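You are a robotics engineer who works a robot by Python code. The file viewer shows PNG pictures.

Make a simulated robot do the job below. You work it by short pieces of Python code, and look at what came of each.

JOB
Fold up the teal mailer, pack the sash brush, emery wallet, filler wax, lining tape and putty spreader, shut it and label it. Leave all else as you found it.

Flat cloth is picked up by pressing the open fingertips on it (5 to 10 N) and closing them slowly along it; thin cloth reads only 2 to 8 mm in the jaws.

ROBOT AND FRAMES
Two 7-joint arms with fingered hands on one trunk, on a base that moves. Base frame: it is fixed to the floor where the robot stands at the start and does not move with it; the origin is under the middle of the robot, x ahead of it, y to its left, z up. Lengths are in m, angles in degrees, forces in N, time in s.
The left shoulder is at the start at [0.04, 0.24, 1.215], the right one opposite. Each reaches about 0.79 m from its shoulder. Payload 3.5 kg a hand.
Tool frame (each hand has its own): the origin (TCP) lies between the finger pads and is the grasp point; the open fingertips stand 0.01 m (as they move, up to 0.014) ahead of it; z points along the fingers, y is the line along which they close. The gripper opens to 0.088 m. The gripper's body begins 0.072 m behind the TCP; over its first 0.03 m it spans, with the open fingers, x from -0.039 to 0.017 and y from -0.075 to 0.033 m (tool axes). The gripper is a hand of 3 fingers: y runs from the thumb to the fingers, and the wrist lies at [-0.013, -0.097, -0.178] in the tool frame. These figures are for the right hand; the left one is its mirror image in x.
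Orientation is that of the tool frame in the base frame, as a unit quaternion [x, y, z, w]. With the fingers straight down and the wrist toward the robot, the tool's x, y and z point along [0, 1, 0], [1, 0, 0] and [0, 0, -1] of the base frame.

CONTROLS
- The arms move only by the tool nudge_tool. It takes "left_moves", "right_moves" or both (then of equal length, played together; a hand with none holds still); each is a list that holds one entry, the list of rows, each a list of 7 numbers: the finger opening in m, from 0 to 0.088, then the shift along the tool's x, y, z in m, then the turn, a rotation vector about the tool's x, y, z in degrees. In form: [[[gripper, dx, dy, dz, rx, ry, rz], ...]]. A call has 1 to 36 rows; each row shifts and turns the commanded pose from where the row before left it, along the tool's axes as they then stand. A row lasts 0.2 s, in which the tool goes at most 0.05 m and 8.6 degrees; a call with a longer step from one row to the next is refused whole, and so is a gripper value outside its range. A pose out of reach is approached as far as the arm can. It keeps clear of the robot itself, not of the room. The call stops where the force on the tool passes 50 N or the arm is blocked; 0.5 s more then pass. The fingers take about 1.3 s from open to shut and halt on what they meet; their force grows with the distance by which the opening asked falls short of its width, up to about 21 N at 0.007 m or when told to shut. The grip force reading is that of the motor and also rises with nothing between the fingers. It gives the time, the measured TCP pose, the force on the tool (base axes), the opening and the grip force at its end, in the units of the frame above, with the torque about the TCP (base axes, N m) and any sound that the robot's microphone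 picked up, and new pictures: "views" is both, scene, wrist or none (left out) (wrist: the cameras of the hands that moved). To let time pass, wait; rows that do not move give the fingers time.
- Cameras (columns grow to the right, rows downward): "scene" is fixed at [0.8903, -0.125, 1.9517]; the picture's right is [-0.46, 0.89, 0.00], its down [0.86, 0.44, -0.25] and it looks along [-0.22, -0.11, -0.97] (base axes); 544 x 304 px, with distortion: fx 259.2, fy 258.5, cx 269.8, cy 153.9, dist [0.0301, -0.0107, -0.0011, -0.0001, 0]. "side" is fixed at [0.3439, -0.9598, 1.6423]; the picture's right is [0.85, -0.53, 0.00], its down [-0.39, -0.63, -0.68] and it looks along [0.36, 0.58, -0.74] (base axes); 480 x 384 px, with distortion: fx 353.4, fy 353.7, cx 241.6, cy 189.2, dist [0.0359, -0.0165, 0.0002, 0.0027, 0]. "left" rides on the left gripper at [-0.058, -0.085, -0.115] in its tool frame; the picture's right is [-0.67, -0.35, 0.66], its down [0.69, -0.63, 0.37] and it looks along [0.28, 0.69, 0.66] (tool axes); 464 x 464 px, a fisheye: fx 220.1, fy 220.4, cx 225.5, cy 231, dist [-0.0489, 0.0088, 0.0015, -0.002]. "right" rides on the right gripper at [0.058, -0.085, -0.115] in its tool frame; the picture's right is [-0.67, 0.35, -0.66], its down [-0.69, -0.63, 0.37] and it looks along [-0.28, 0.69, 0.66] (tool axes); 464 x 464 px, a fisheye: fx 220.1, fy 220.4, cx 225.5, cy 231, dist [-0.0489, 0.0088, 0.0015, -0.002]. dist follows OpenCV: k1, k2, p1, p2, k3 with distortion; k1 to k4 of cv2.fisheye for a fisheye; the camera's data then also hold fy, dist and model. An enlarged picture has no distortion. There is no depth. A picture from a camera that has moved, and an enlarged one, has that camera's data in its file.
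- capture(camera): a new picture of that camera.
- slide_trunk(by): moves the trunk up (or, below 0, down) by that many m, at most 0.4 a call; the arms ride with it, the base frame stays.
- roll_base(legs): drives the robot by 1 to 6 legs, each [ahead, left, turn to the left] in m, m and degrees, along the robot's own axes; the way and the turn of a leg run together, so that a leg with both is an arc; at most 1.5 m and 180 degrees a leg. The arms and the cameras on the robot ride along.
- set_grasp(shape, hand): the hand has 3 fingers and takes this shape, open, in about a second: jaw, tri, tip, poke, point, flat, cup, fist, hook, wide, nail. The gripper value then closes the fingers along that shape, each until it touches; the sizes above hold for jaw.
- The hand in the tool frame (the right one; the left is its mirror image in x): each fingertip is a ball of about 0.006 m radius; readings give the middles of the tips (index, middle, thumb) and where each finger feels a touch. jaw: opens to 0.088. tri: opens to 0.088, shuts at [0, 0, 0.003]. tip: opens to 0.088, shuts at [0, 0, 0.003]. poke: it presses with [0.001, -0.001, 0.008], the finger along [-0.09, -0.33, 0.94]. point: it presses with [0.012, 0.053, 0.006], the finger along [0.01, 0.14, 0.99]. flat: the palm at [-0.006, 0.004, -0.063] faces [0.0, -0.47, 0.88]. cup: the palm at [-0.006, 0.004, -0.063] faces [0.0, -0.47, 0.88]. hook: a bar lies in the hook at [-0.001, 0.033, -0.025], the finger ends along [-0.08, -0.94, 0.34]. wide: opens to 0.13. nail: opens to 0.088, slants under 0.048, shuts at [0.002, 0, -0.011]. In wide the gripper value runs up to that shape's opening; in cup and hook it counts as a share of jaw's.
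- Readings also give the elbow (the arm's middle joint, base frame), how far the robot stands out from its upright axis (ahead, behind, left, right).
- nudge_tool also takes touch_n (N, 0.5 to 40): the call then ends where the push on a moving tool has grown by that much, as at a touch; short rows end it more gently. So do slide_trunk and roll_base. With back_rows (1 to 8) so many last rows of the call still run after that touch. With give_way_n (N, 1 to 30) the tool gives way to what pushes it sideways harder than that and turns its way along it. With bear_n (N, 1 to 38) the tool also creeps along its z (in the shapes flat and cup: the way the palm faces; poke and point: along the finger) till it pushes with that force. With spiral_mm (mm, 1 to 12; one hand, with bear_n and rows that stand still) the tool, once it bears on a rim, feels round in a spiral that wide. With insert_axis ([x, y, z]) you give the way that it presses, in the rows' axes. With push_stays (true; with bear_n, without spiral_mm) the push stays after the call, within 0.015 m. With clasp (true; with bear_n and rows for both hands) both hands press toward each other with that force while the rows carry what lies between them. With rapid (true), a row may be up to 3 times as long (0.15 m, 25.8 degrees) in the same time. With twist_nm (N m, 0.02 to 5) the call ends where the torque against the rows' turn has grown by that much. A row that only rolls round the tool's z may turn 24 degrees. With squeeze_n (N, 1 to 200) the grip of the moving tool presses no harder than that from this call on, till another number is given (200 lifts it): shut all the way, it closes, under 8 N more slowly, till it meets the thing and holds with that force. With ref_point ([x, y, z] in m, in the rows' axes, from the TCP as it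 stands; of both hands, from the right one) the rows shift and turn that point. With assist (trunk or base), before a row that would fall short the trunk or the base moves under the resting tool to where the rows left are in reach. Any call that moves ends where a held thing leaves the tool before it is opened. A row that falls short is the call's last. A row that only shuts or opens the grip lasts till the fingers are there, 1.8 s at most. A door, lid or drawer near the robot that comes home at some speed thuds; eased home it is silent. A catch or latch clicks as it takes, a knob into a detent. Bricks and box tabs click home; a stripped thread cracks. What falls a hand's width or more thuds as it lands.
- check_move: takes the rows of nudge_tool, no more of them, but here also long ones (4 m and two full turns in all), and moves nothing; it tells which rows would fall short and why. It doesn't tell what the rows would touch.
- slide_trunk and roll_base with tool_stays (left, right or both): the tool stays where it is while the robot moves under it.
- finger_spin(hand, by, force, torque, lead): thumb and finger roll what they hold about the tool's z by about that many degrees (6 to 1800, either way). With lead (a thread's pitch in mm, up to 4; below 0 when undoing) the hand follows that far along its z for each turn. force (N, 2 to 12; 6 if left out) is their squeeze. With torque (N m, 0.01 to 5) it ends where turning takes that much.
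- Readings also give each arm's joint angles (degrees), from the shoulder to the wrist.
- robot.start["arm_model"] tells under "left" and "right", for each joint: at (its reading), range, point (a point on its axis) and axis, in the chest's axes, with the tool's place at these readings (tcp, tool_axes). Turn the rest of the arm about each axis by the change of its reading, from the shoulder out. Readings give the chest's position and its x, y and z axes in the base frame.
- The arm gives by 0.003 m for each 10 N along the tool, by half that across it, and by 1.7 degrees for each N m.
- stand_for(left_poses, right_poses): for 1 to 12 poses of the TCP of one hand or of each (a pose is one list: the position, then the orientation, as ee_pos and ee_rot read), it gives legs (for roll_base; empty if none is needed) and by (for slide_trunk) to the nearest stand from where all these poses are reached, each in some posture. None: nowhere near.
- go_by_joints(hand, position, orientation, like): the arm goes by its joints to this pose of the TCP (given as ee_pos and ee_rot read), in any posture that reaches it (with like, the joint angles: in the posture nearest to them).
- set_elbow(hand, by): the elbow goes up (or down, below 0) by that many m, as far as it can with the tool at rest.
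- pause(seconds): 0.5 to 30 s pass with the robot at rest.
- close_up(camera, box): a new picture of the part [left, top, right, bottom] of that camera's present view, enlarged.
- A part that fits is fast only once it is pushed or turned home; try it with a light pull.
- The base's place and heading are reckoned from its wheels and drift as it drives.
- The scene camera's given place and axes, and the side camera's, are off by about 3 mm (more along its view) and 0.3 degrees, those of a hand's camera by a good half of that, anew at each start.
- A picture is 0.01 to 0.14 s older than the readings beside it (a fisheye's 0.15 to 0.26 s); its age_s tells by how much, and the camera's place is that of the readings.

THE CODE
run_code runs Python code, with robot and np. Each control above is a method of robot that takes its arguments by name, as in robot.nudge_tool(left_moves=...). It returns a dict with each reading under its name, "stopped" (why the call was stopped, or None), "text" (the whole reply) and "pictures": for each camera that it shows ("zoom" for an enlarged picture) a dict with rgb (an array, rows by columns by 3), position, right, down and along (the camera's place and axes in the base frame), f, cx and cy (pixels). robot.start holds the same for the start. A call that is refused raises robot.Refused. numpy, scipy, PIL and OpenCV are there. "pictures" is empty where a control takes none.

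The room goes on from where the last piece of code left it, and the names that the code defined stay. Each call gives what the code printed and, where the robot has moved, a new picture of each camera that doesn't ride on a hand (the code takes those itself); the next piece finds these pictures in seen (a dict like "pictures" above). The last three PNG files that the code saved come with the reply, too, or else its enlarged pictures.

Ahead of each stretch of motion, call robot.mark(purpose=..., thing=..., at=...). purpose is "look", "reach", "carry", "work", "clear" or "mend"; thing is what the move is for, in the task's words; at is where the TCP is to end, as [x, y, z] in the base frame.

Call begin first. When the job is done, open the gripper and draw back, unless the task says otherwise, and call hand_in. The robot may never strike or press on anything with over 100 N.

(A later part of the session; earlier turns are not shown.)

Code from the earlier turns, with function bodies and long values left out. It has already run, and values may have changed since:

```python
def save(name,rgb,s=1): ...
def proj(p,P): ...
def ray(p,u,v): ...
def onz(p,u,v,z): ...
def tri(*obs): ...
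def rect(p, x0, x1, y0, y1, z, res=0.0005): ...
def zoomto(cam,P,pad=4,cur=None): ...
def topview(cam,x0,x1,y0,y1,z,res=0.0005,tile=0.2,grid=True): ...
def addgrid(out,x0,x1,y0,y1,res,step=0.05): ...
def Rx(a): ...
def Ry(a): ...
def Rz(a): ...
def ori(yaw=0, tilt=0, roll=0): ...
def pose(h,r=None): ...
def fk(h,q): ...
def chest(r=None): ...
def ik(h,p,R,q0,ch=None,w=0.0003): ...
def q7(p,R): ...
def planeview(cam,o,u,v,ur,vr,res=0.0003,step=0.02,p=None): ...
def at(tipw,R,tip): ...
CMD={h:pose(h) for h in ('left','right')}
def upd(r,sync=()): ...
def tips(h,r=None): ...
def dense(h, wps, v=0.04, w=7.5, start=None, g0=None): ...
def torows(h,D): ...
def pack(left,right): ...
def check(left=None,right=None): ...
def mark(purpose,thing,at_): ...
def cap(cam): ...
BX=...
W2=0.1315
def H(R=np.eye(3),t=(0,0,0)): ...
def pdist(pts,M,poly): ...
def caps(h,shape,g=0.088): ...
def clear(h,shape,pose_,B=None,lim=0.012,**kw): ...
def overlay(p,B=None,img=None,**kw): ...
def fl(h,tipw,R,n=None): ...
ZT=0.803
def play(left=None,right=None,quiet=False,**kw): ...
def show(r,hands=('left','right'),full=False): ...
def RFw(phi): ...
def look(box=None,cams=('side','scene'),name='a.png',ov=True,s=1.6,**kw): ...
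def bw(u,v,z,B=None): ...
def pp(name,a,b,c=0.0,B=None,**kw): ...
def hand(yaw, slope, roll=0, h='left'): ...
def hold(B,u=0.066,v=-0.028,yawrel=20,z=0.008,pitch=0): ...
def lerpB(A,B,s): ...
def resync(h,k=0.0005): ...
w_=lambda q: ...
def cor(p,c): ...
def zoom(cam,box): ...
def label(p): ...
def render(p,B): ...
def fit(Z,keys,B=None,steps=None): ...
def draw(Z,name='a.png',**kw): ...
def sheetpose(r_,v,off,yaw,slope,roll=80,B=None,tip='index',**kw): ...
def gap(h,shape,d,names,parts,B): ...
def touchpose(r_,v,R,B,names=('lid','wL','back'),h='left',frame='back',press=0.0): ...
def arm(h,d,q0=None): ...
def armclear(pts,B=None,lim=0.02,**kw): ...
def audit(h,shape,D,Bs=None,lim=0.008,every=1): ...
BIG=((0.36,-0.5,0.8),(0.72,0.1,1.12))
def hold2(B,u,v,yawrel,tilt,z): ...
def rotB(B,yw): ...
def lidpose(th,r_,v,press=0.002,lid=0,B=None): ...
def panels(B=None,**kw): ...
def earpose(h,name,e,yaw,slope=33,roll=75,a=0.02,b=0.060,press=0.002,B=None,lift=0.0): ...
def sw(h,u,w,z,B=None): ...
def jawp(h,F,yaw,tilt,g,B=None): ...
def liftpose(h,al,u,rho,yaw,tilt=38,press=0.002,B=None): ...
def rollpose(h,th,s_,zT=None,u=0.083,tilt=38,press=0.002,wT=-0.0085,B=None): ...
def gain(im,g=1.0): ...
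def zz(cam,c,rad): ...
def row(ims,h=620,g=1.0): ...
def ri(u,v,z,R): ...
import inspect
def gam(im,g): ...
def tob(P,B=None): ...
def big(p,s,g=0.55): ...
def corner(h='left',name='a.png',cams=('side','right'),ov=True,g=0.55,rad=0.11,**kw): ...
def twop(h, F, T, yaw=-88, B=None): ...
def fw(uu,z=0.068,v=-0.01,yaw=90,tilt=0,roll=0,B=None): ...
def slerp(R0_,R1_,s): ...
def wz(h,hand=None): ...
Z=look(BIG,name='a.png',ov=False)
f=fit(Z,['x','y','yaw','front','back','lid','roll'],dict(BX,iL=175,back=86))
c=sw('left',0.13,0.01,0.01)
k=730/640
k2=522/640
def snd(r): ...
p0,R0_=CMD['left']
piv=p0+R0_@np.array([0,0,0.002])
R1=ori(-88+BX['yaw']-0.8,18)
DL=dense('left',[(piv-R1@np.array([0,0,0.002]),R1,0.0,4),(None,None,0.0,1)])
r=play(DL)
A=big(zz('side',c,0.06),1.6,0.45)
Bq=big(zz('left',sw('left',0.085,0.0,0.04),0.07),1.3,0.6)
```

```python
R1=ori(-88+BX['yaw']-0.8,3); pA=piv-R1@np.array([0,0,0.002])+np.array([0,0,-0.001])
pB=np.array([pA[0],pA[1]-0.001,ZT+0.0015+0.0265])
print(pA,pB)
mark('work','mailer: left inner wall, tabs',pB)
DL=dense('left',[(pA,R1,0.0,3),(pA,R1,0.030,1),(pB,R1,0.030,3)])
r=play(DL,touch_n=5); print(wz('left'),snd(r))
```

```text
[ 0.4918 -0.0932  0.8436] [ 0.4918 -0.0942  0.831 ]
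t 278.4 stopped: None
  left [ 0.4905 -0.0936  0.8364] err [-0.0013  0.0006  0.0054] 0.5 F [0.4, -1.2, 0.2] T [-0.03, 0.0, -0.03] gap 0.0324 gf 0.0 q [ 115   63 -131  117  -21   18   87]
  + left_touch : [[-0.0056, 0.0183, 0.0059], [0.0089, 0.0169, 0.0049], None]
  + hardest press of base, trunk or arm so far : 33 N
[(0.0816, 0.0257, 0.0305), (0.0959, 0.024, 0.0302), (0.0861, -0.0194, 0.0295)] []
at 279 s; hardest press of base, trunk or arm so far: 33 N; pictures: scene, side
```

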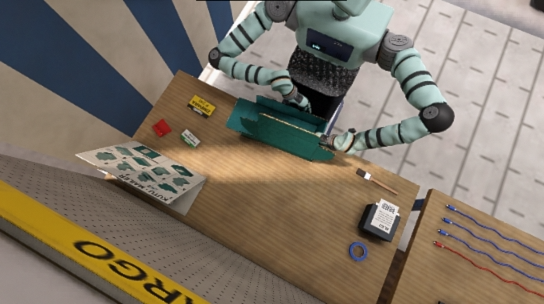

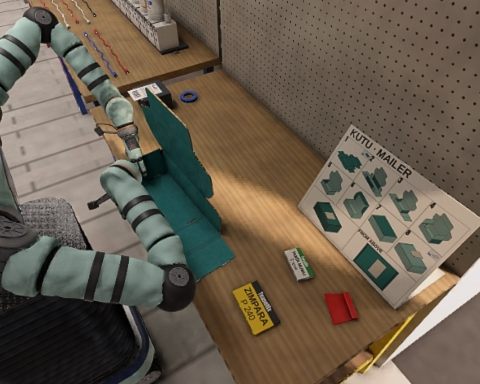

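```python
upd(r,sync=('left',))
Z=look(BIG,name='a.png',ov=False)
f=fit(Z,['x','y','yaw','front','back','lid','roll'],dict(BX,iL=170,yaw=4,x=0.41))
draw(Z,'a.png',**f)
A=big(zz('side',c,0.07),1.6,0.45); Bq=big(zz('left',sw('left',0.085,0.0,0.04),0.07),1.3,0.6)
save('b.png',row([A['rgb'],Bq['rgb']],h=614)); print(r['text'])
```

```text
fit {'x': 0.4128, 'y': -0.2233, 'yaw': 4.5, 'front': 84.8, 'back': 85.4, 'lid': 8.4, 'roll': -0.1} 8404 6070
time: 278.4
left_ee_pos: [0.4905, -0.0936, 0.8364]
left_ee_rot: [1.0, 0.0, 0.001, 0.022]
left_wrist_force: [0.4, -1.2, 0.2]
left_wrist_torque: [-0.03, 0.0, -0.03]
left_finger_gap: 0.0324
left_grasp_force: 0.0
left_shape: jaw
left_fingertips: [[-0.0045, 0.0232, 0.0024], [0.0099, 0.0217, 0.0027], [0.0008, -0.0219, 0.0014]]
left_touch: [[-0.0056, 0.0183, 0.0059], [0.0089, 0.0169, 0.0049], -]
left_joint angles: [114.6, 63.1, -131.1, 116.8, -21.0, 17.9, 86.9]
left_elbow: [0.3975, 0.1775, 1.2212]
right_ee_pos: [0.3898, -0.231, 0.8751]
right_ee_rot: [0.021, 0.999, 0.001, -0.027]
right_wrist_force: [-0.1, 0.3, 0.2]
right_wrist_torque: [-0.03, 0.0, 0.03]
right_finger_gap: 0.0827
right_grasp_force: 0.0
right_shape: tip
right_fingertips: [[-0.0003, 0.0488, 0.0017], [-0.0076, -0.0042, -0.0387], [0.0014, -0.05, 0.0006]]
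right_joint angles: [63.5, 45.9, -58.5, 134.0, 91.1, -77.0, 30.3]
right_elbow: [0.4003, -0.6108, 1.0028]
left joints allow a turn about the tool's z of: [260.0, -110.0]
trunk travel left (down, up): [-0.192, 0.262]
robot x, y, heading: [0.0748, -0.2277, 0.3]
stands out: [0.47, 0.257, 0.477, 0.452]
chest position: [0.1053, -0.2257, 1.1133]
chest axes: [[0.9828, 0.0062, -0.1845], [-0.0064, 1.0, -0.0001], [0.1845, 0.0013, 0.9828]]
hardest press of base, trunk or arm so far: 33 N
at 279 s; hardest press of base, trunk or arm so far: 33 N; pictures: a.png, b.png
```

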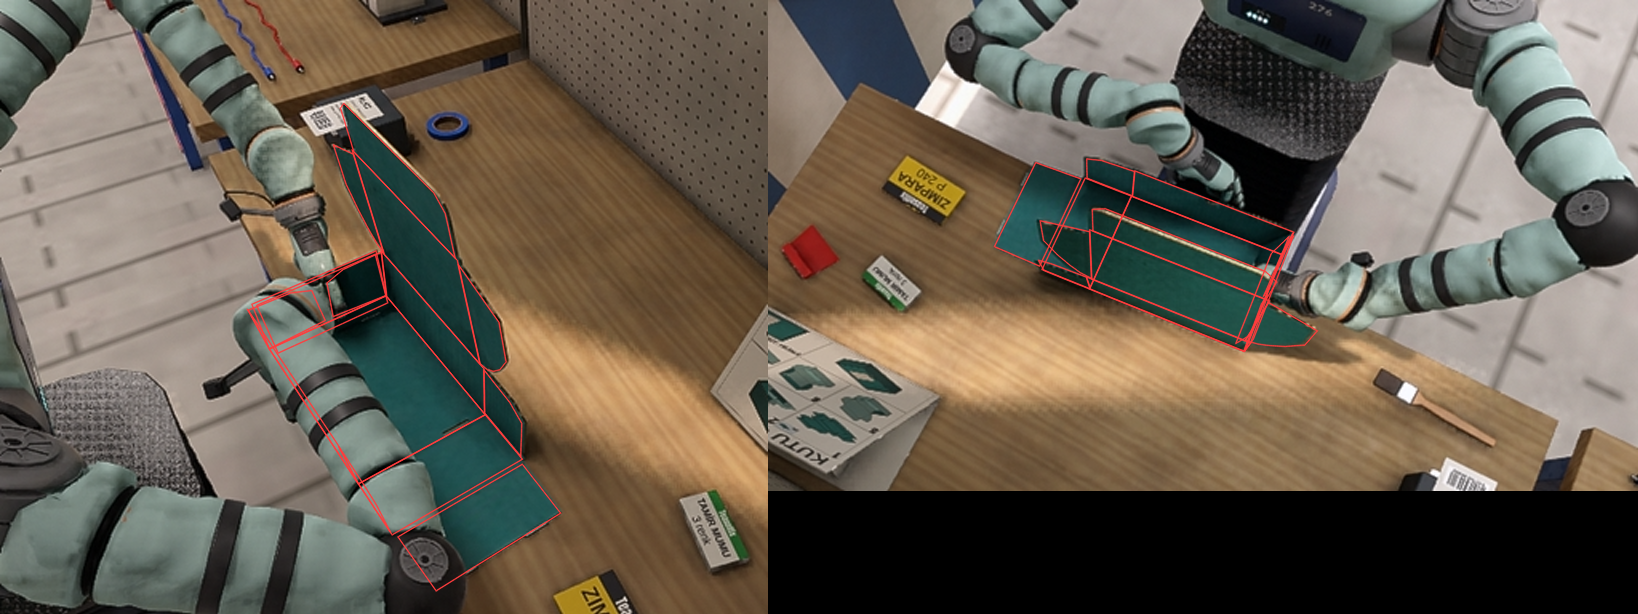

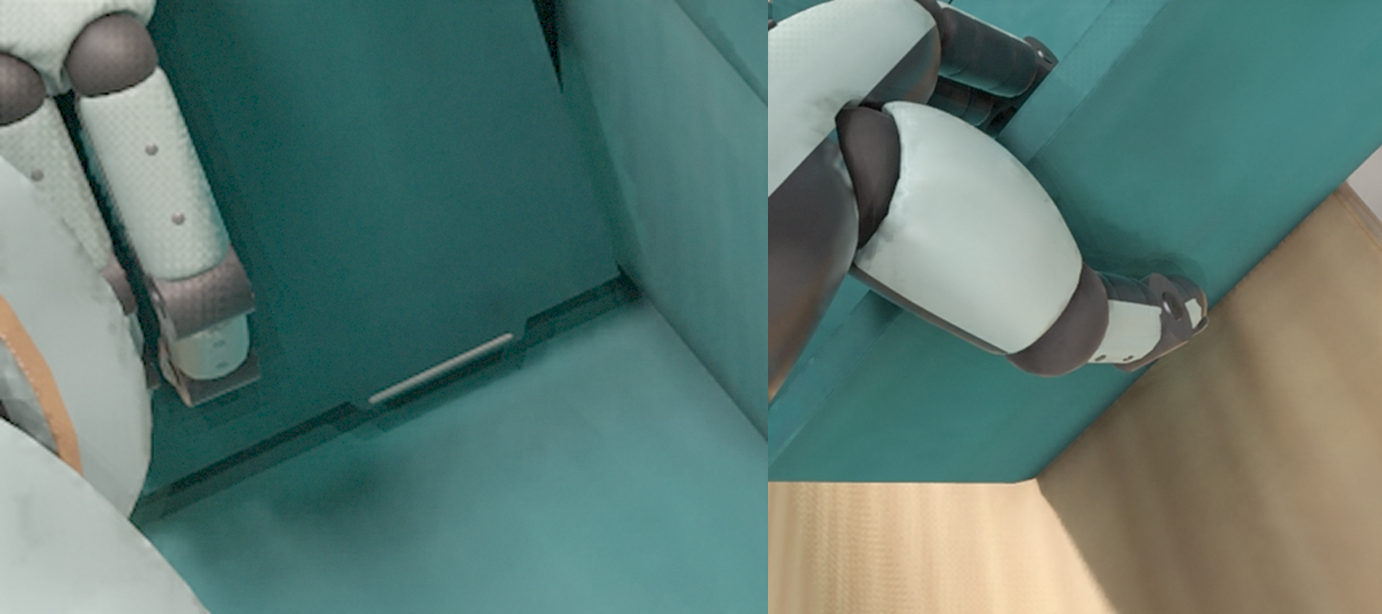

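```python
BX.update(x=0.4128,y=-0.2233,yaw=4.5,front=84.8,back=85.4,lid=8.4,iL=168)
p,R=pose('left')
for t in r['left_touch'][:2]:
    q=tob(p+R@np.array(t)); print('touch',q[0].round(4),(W2-q[1]).round(4),q[2].round(4))
for px in [(372,401),(511,337)]:
    for z in (0.001,0.004,0.007):
        q=tob(onz(A,px[0],px[1],ZT+0.0016+z)); print(px,z,q[0].round(4),(W2-q[1]).round(4))
A2=big(zz('side',sw('left',0.15,0.005,0.06),0.045),1.9,0.45); B2=big(zz('scene',sw('left',0.02,0.005,0.06),0.04),1.9,0.5)
save('a.png',row([overlay(A2),overlay(B2)],h=600))
C2=big(zz('left',sw('left',0.0,0.0,0.07),0.04),1.6,0.6); C3=big(zz('right',sw('left',0.0,0.0,0.07),0.04),1.6,0.6)
save('b.png',row([C2['rgb'],C3['rgb']],h=700))
```

```text
touch 0.0806 0.0263 0.0268
touch 0.0952 0.026 0.0278
(372, 401) 0.001 0.1223 0.0292
(372, 401) 0.004 0.1214 0.0322
(372, 401) 0.007 0.1205 0.0352
(511, 337) 0.001 0.1488 0.0293
(511, 337) 0.004 0.1479 0.0323
(511, 337) 0.007 0.1469 0.0353
at 279 s; hardest press of base, trunk or arm so far: 33 N; pictures: a.png, b.png
```

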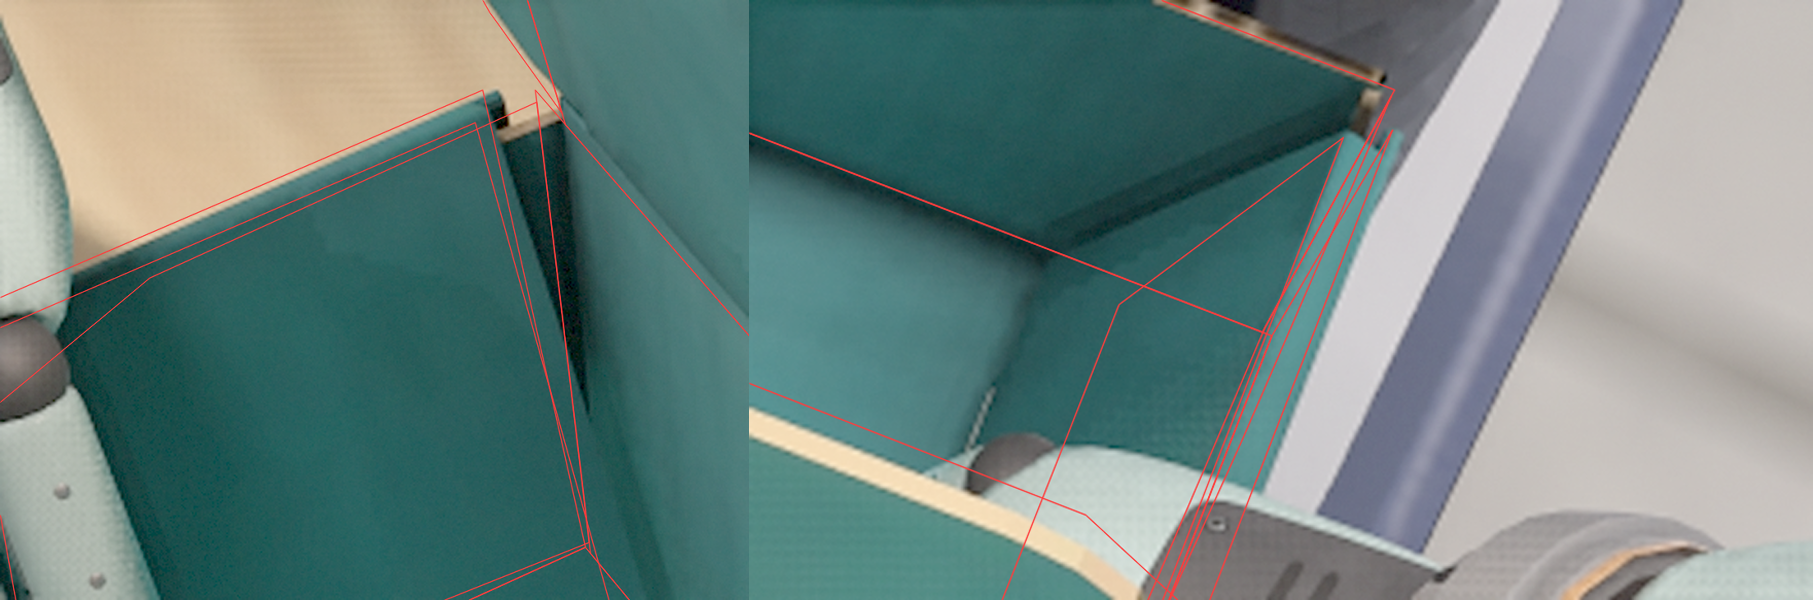

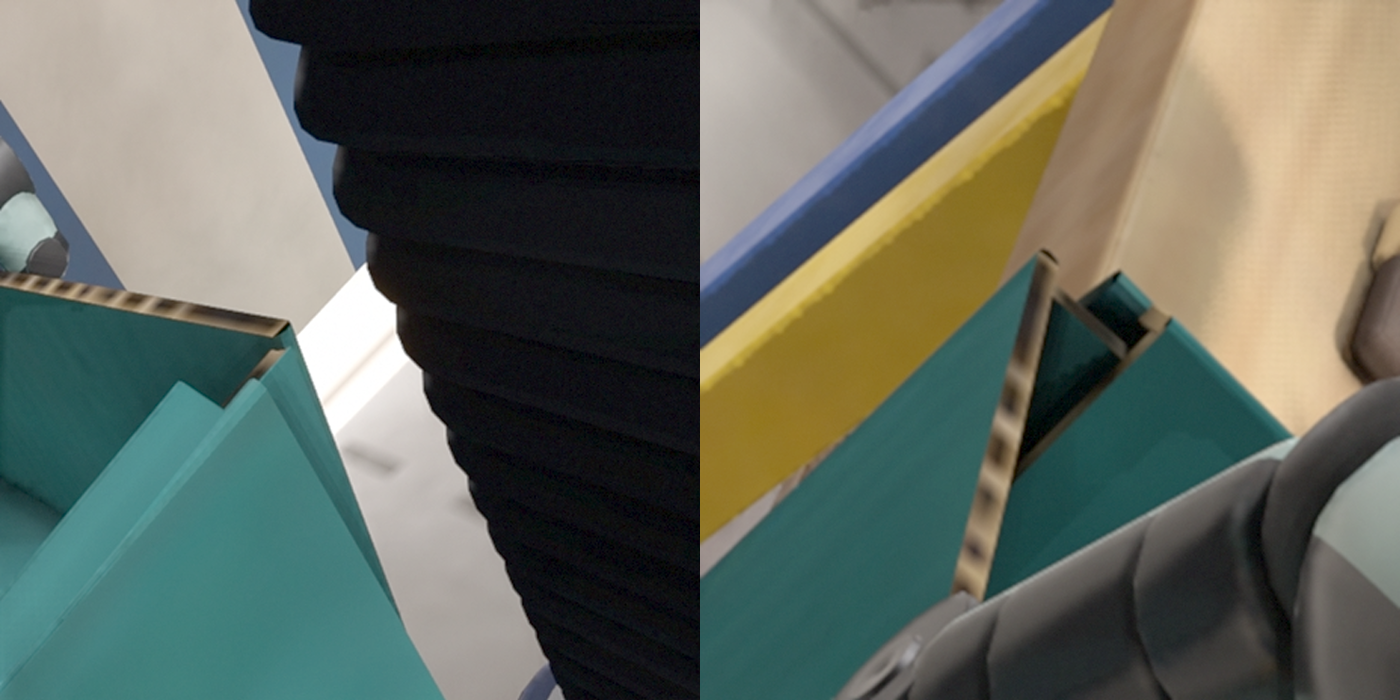

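```python
q=tob(p); print(q[0],W2-q[1],q[2])
pC=sw('left',q[0],0.005,0.0275)
DL=dense('left',[(pC,None,0.024,2)]); DL+=[(pC,DL[-1][1],0.0)]*2
r=play(DL,squeeze_n=200); print(wz('left'),snd(r))
A=big(zz('side',sw('left',0.13,0.01,0.01),0.06),1.6,0.45); B2=big(zz('scene',sw('left',0.02,0.005,0.06),0.05),1.9,0.5)
save('b.png',row([A['rgb'],B2['rgb']],h=614))
Z=look(BIG,name='a.png')
```

```text
0.08763662154696553 0.008296093552866882 0.03190000000000003
t 280.1 stopped: None
  left [ 0.491  -0.0898  0.8313] err [ 0.0008  0.0005 -0.0007] 0.0 F [-1.0, -0.3, 0.7] T [-0.01, 0.0, 0.02] gap 0.012 gf 20.9 q [ 114   63 -131  116  -21   18   86]
  + left_mean force : [0.31, 0.13, -0.07]
  + left_touch : [[-0.0058, 0.007, 0.0015], [0.0085, 0.0062, 0.0024], [0.0002, -0.0035, 0.0012]]
  + right_mean force : [0.11, -0.15, -0.16]
  + hardest press of base, trunk or arm so far : 33 N
[(0.0818, 0.0137, 0.0249), (0.0981, 0.0138, 0.0248), (0.088, -0.0018, 0.0264)] []
at 280 s; hardest press of base, trunk or arm so far: 33 N; pictures: scene, side, b.png, a.png
```

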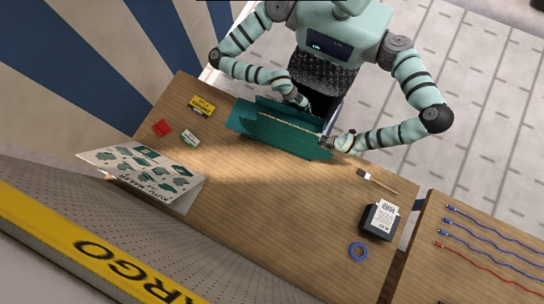

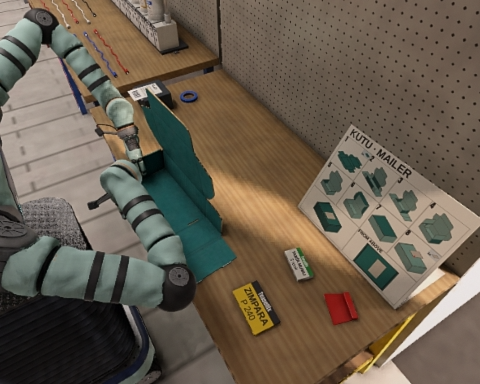

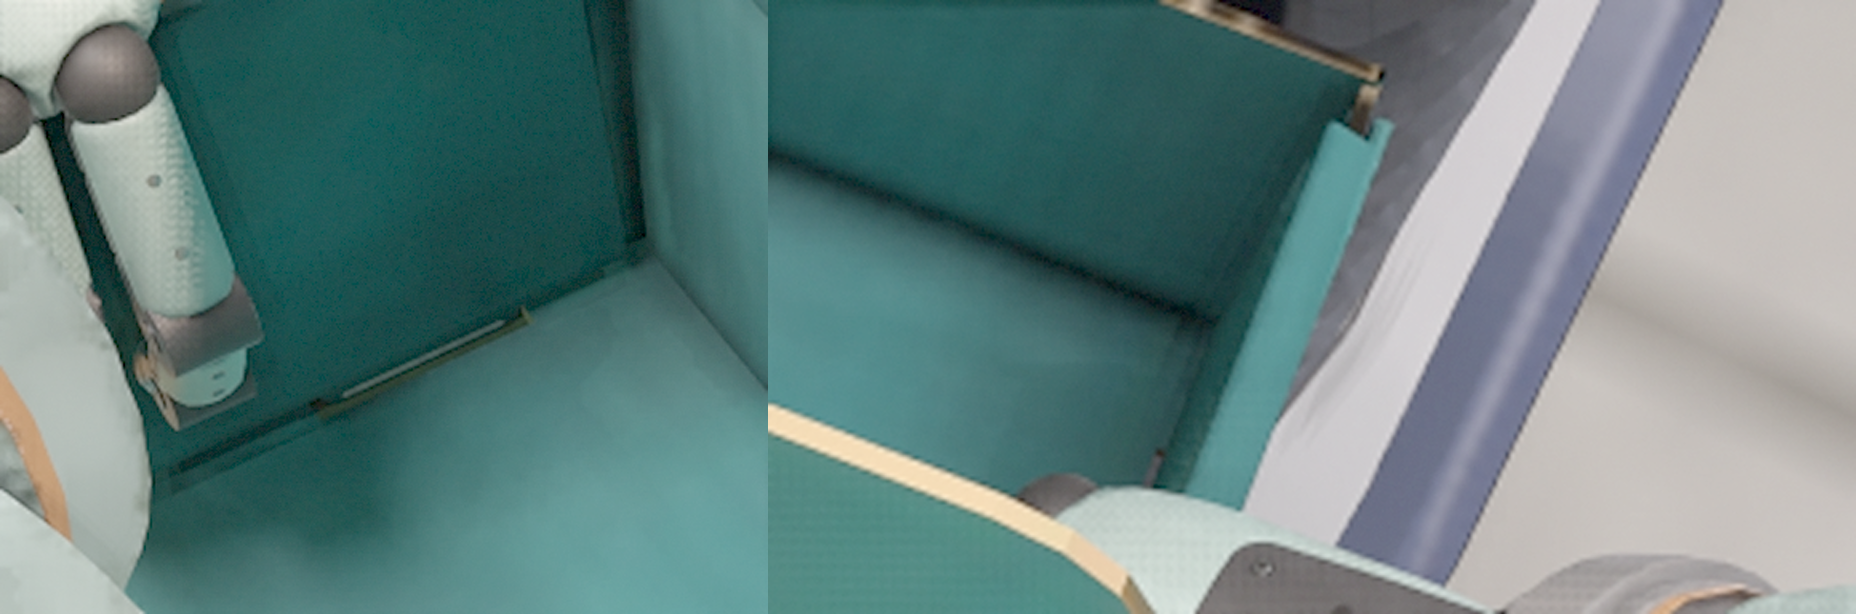

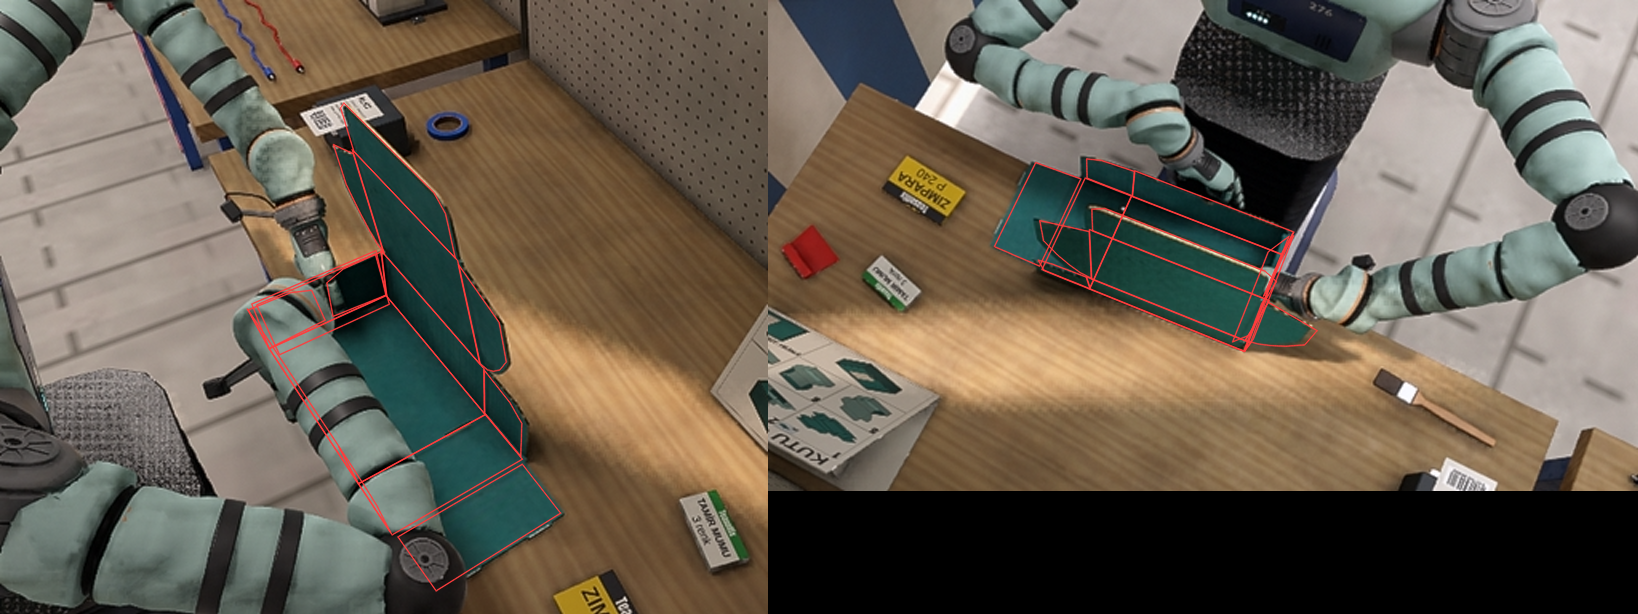

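```python
DL=[(CMD['left'][0],CMD['left'][1],0.0)]*6
r=play(DL,bear_n=18); print(wz('left'),snd(r)); print(r['text'][-500:])
A=big(zz('side',sw('left',0.13,0.01,0.01),0.06),1.6,0.45); B2=big(zz('scene',sw('left',0.02,0.005,0.06),0.05),1.9,0.5)
save('b.png',row([A['rgb'],B2['rgb']],h=614))
```

```text
t 281.5 stopped: None
  left [ 0.4898 -0.09    0.8297] err [-0.0004  0.0003 -0.0023] 0.3 F [-1.4, 3.1, 17.5] T [-0.02, 0.0, -0.02] gap 0.0121 gf 21.6 q [ 113   63 -130  116  -21   18   86]
  + left_mean force : [-0.25, 2.53, 14.57]
  + left_touch : [[-0.0026, 0.0061, 0.0022], [0.0089, 0.0046, 0.0013], [-0.0004, -0.0021, -0.0004]]
  + right_mean force : [0.11, 0.05, -0.16]
  + hardest press of base, trunk or arm so far : 33 N
[(0.0837, 0.0136, 0.0234), (0.0952, 0.0144, 0.025), (0.0874, -0.0028, 0.0237)] []
0014, -0.05, 0.0006]]
right_joint angles: [63.4, 45.9, -58.5, 133.7, 91.2, -76.9, 30.0]
right_elbow: [0.4003, -0.6108, 1.0028]
left joints allow a turn about the tool's z of: [260.0, -110.0]
trunk travel left (down, up): [-0.192, 0.262]
robot x, y, heading: [0.0748, -0.2276, 0.3]
stands out: [0.47, 0.257, 0.48, 0.452]
chest position: [0.1025, -0.2255, 1.114]
chest axes: [[0.9832, 0.0062, -0.1825], [-0.0064, 1.0, -0.0004], [0.1825, 0.0015, 0.9832]]
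hardest press of base, trunk or arm so far: 33 N
at 282 s; hardest press of base, trunk or arm so far: 33 N; pictures: scene, side, b.png
```

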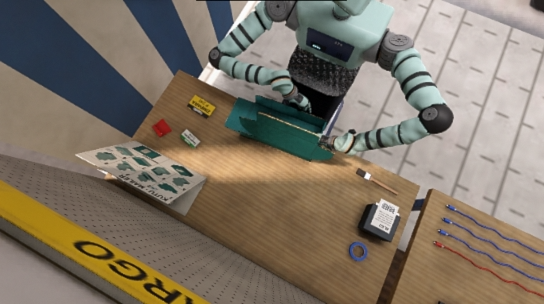

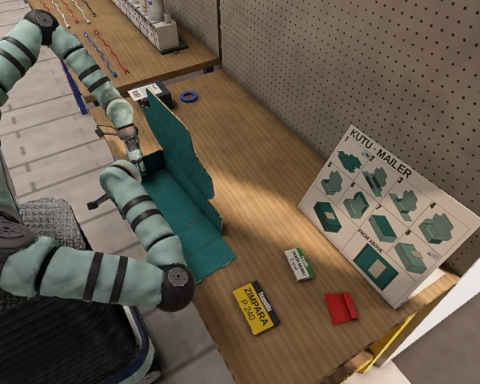

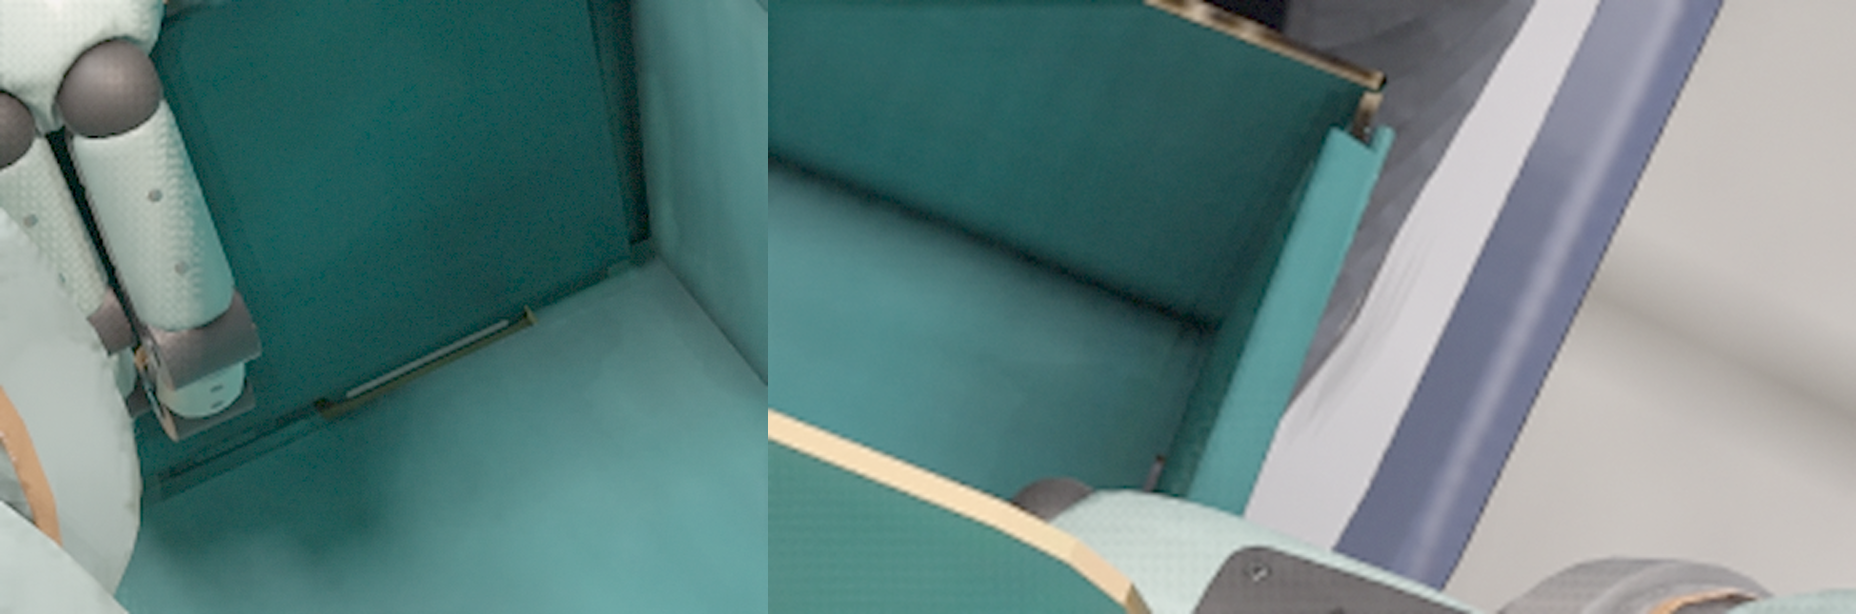

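```python
DL=[(CMD['left'][0],CMD['left'][1],0.0)]*10
r=play(DL,bear_n=26,squeeze_n=11); print(wz('left'),snd(r)); print([k for k in r.keys()])
A=big(zz('side',sw('left',0.13,0.01,0.01),0.04),1.6,0.45); B2=big(zz('scene',sw('left',0.02,0.005,0.06),0.05),1.9,0.5)
save('b.png',row([A['rgb'],B2['rgb']],h=614))
```

```text
t 283.8 stopped: None
  left [ 0.4909 -0.0917  0.817 ] err [ 0.0006 -0.0009 -0.0039] 0.2 F [0.5, 1.2, 22.7] T [0.15, 0.05, 0.0] gap 0.0114 gf 10.6 q [ 110   62 -130  115  -21   17   85]
  + left_mean force : [0.25, 2.31, 18.44]
  + left_touch : [[-0.0049, 0.005, 0.0018], [0.0091, 0.0036, 0.0009], [-0.0005, -0.0046, 0.0003]]
  + right_mean force : [0.01, 0.08, 0.24]
  + hardest press of base, trunk or arm so far : 33 N
[(0.0826, 0.0138, 0.0108), (0.0968, 0.0156, 0.0108), (0.0878, -0.0025, 0.0111)] []
['stopped', 'text', 'time', 'left_ee_pos', 'left_ee_rot', 'left_wrist_force', 'left_mean force', 'left_wrist_torque', 'left_finger_gap', 'left_grasp_force', 'left_shape', 'left_fingertips', 'left_touch', 'left_joint angles', 'left_elbow', 'right_ee_pos', 'right_ee_rot', 'right_wrist_force', 'right_mean force', 'right_wrist_torque', 'right_finger_gap', 'right_grasp_force', 'right_shape', 'right_fingertips', 'right_joint angles', 'right_elbow', "left joints allow a turn about the tool's z of", 'trunk travel left (down, up)', 'robot x, y, heading', 'stands out', 'chest position', 'chest axes', 'hardest press of base, trunk or arm so far', 'pictures']
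at 284 s; hardest press of base, trunk or arm so far: 33 N; pictures: scene, side, b.png
```

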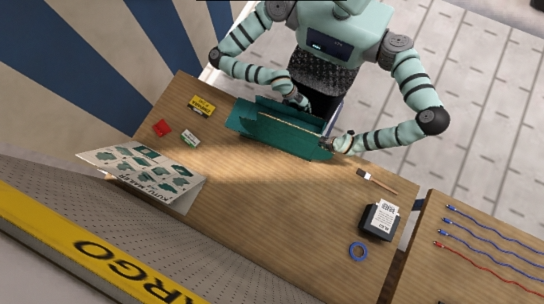

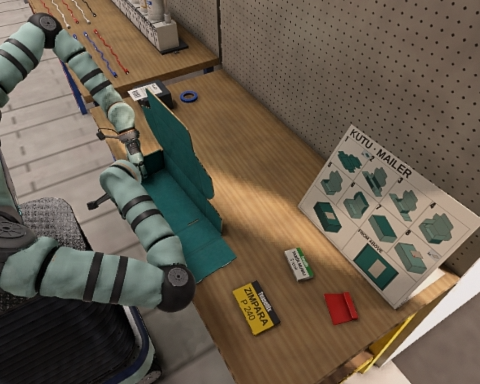

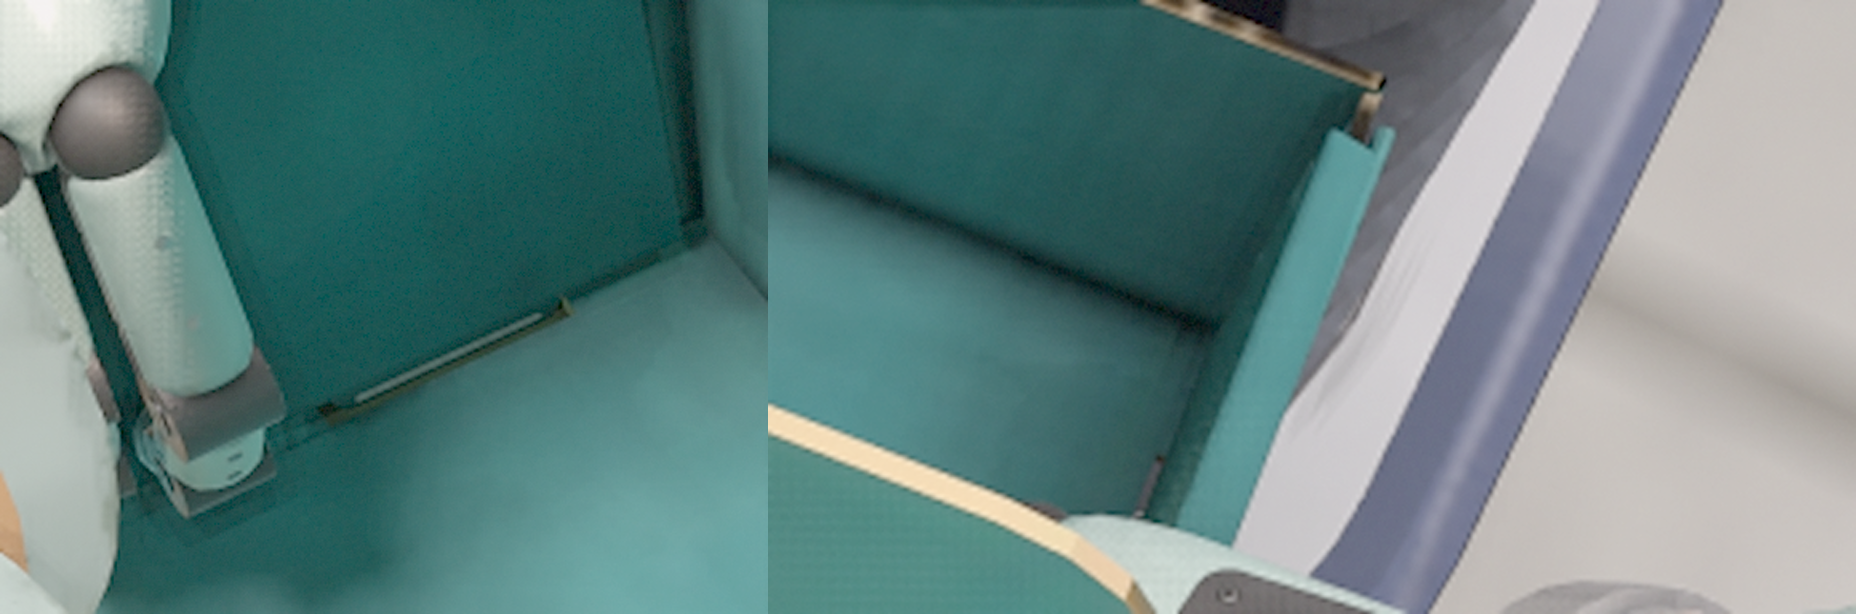

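```python
DL=[(CMD['left'][0],CMD['left'][1],0.0)]*8
r=play(DL,bear_n=22,squeeze_n=3); print(wz('left'),snd(r))
A=big(zz('side',sw('left',0.13,0.01,0.01),0.04),1.6,0.45); B2=big(zz('scene',sw('left',0.02,0.005,0.06),0.05),1.9,0.5)
save('b.png',row([A['rgb'],B2['rgb']],h=614))
```

```text
t 285.5 stopped: None
  left [ 0.4899 -0.0922  0.8151] err [-0.0004 -0.0007  0.0095] 0.2 F [-1.0, -0.4, 19.7] T [0.2, 0.04, 0.0] gap 0.0115 gf 3.6 q [ 110   62 -130  114  -21   17   85]
  + left_mean force : [-0.11, 0.43, 20.29]
  + left_touch : [[-0.0057, 0.0049, 0.0015], None, [-0.0002, -0.0063, 0.0017]]
  + right_mean force : [0.02, 0.1, -0.03]
  + hardest press of base, trunk or arm so far : 33 N
[(0.0816, 0.017, 0.0083), (0.0953, 0.0164, 0.0089), (0.0885, -0.004, 0.0078)] []
at 286 s; hardest press of base, trunk or arm so far: 33 N; pictures: scene, side, b.png
```

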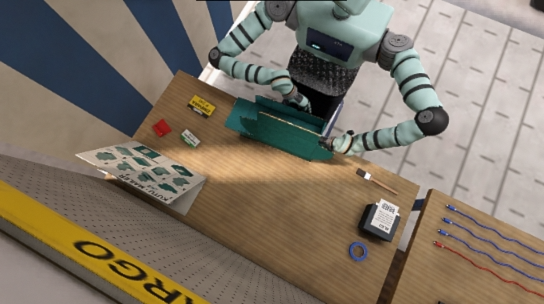

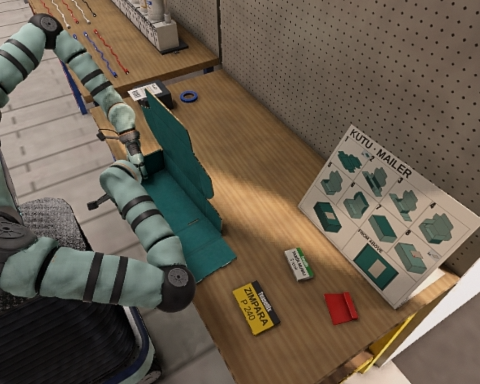

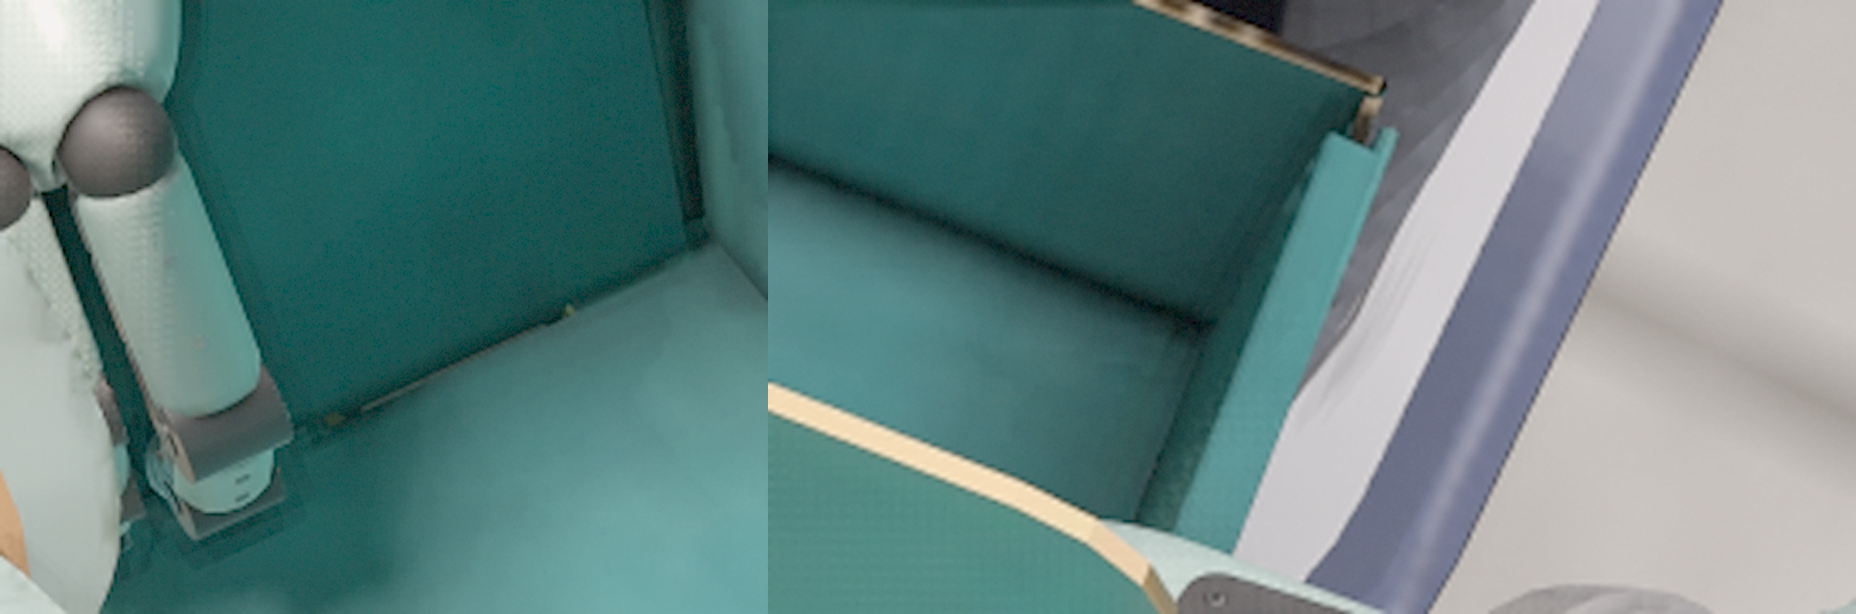

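```python
print(r['text'][:900])
DL=[(CMD['left'][0],CMD['left'][1],0.0)]*8
r=play(DL,bear_n=28,squeeze_n=16); print(wz('left'),snd(r))
A=big(zz('side',sw('left',0.13,0.01,0.01),0.04),1.6,0.45); B2=big(zz('scene',sw('left',0.02,0.005,0.06),0.05),1.9,0.5)
save('b.png',row([A['rgb'],B2['rgb']],h=614))
```

```text
time: 285.5
left_ee_pos: [0.4899, -0.0922, 0.8151]
left_ee_rot: [1.0, 0.0, 0.002, 0.021]
left_wrist_force: [-1.0, -0.4, 19.7]
left_mean force: [-0.11, 0.43, 20.29]
left_wrist_torque: [0.2, 0.04, 0.0]
left_finger_gap: 0.0115
left_grasp_force: 3.6
left_shape: jaw
left_fingertips: [[-0.0047, 0.0104, 0.0027], [0.0089, 0.0088, 0.0021], [0.0005, -0.011, 0.0023]]
left_touch: [[-0.0057, 0.0049, 0.0015], -, [-0.0002, -0.0063, 0.0017]]
left_joint angles: [110.1, 61.6, -129.7, 114.4, -20.8, 16.8, 85.2]
left_elbow: [0.4041, 0.1741, 1.2033]
right_ee_pos: [0.3883, -0.2307, 0.8746]
right_ee_rot: [0.022, 0.999, 0.002, -0.027]
right_wrist_force: [0.9, 0.3, -0.3]
right_mean force: [0.02, 0.1, -0.03]
right_wrist_torque: [0.02, 0.0, 0.02]
right_finger_gap: 0.0827
right_grasp_force: 0.0
right_shape: tip
right_fingertips: [[-0.0003, 0.0488, 0.0017], [-0.0076, -0.0042, -0.0387], [0.0014, -0.05, 0.0006]]
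right_
t 287.3 stopped: None
  left [ 0.4908 -0.0916  0.813 ] err [ 0.0005 -0.0001  0.0078] 0.3 F [-0.6, 1.9, 28.0] T [0.26, 0.12, 0.01] gap 0.0093 gf 16.1 q [ 110   61 -130  114  -21   17   85]
  + left_mean force : [-1.07, 1.77, 26.93]
  + left_touch : [[-0.0052, 0.0033, 0.0021], [0.0078, 0.0032, 0.0021], [-0.0005, -0.0063, 0.0021]]
  + right_mean force : [0.07, -0.05, -0.15]
  + heard : click, click
  + hardest press of base, trunk or arm so far : 33 N
[(0.083, 0.0129, 0.0063), (0.0961, 0.0138, 0.0076), (0.0882, -0.003, 0.0057)] ['heard: click, click']
at 287 s; hardest press of base, trunk or arm so far: 33 N; pictures: scene, side, b.png
```

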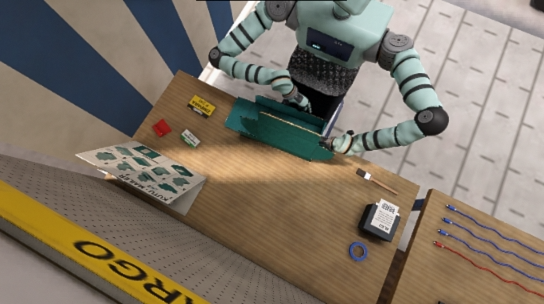

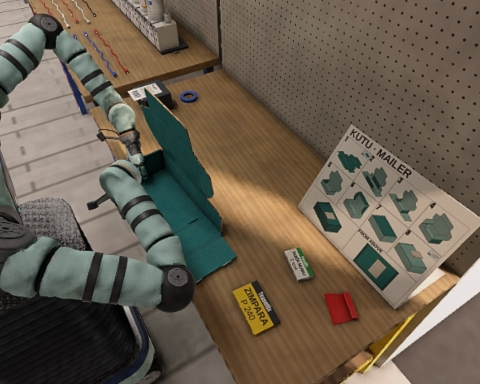

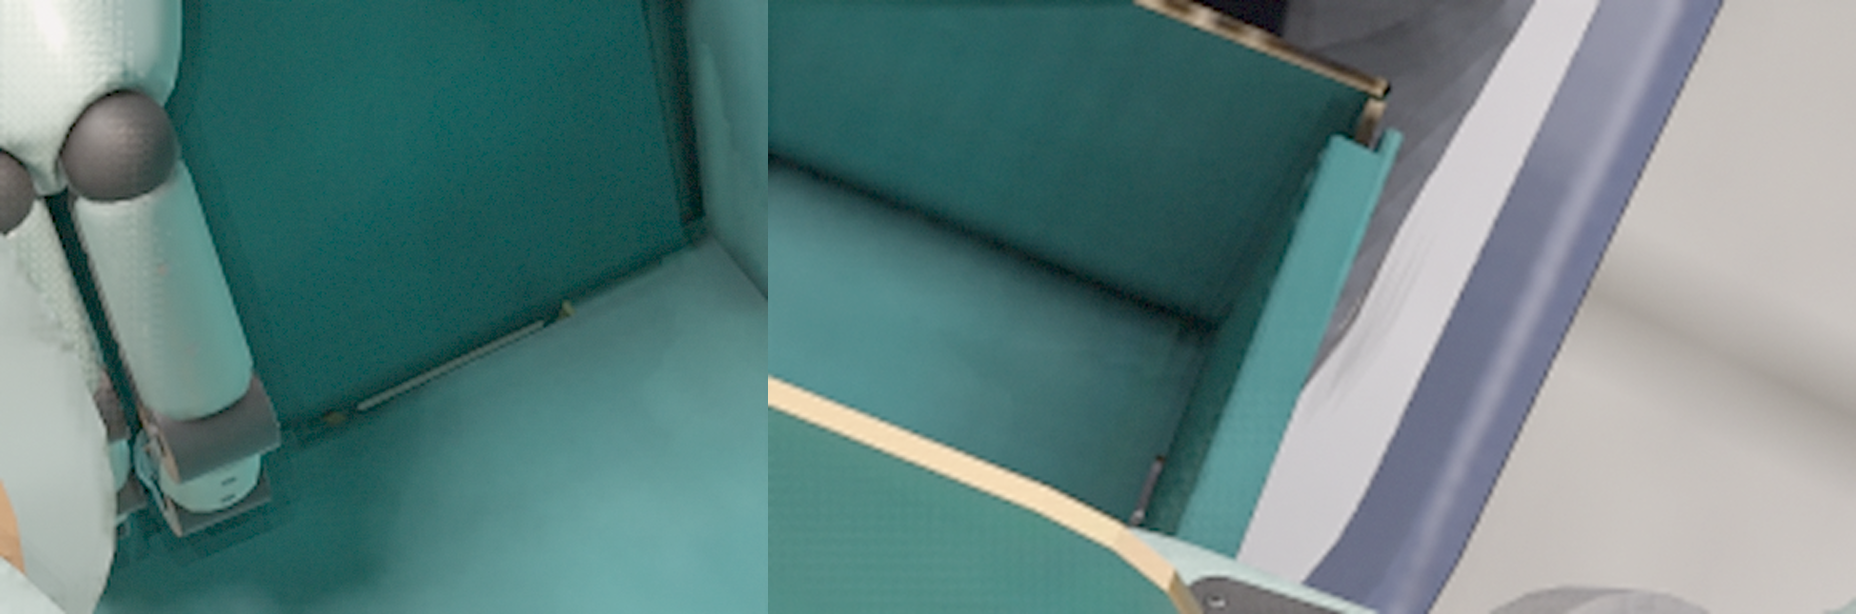

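```python
BX.update(iL=180,sL=90,eFL=90,eBL=90,front=88,back=88)
Z=look(BIG,name='a.png',ov=False)
f=fit(Z,['x','y','yaw','front','back','lid'],dict(BX)); draw(Z,'a.png',**f)
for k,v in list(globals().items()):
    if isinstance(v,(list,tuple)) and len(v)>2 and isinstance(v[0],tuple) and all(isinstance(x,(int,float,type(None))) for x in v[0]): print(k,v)
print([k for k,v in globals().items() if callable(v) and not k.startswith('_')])
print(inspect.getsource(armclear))
```

```text
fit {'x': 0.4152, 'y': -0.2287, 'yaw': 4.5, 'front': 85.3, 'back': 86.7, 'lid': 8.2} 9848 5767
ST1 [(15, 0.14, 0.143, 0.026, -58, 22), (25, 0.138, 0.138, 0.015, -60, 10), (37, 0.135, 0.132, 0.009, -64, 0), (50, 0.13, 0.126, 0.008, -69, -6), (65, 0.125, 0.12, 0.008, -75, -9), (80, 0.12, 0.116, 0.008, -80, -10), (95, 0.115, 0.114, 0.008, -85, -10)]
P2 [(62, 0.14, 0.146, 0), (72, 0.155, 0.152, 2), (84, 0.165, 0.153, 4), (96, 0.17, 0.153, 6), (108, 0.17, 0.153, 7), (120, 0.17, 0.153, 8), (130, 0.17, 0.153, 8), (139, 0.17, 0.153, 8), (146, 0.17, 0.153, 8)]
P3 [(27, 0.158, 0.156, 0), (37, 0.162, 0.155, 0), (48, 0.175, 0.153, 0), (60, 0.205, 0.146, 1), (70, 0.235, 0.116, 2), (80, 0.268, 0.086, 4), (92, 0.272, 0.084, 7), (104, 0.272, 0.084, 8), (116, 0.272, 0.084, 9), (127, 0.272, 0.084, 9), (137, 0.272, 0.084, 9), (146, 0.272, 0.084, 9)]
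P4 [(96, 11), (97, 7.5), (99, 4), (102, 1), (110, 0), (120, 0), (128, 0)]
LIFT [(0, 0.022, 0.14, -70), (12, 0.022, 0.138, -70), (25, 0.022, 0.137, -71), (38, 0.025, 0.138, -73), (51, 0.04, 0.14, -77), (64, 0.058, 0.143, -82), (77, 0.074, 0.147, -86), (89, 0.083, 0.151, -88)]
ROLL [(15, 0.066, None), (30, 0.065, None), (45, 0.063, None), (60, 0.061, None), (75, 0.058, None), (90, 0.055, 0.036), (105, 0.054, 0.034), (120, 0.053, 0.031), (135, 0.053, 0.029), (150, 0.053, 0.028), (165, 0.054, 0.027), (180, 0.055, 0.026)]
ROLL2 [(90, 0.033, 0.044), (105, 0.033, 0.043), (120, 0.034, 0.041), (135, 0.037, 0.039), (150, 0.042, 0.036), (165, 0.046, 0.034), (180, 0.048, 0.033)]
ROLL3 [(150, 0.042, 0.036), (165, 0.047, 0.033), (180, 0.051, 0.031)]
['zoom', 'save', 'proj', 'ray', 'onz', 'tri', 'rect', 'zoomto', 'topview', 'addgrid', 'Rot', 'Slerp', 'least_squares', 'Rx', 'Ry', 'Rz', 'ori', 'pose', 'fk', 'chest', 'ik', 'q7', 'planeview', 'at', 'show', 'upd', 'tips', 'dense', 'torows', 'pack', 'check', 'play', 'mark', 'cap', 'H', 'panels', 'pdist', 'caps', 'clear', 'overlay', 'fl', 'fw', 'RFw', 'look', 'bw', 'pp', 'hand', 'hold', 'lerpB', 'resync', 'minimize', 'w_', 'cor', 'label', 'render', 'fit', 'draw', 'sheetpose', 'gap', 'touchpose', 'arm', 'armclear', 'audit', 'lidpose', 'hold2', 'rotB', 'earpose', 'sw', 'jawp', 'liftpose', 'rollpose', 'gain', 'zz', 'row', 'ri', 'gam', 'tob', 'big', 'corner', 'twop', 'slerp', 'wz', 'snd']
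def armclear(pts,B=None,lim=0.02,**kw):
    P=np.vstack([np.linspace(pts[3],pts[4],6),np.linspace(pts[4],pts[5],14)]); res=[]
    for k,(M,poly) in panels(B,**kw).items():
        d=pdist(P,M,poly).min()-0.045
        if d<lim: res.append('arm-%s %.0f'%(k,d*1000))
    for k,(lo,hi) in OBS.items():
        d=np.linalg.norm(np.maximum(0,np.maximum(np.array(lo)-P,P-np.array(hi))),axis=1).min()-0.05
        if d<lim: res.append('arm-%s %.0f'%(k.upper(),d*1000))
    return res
at 287 s; hardest press of base, trunk or arm so far: 33 N; pictures: a.png
```

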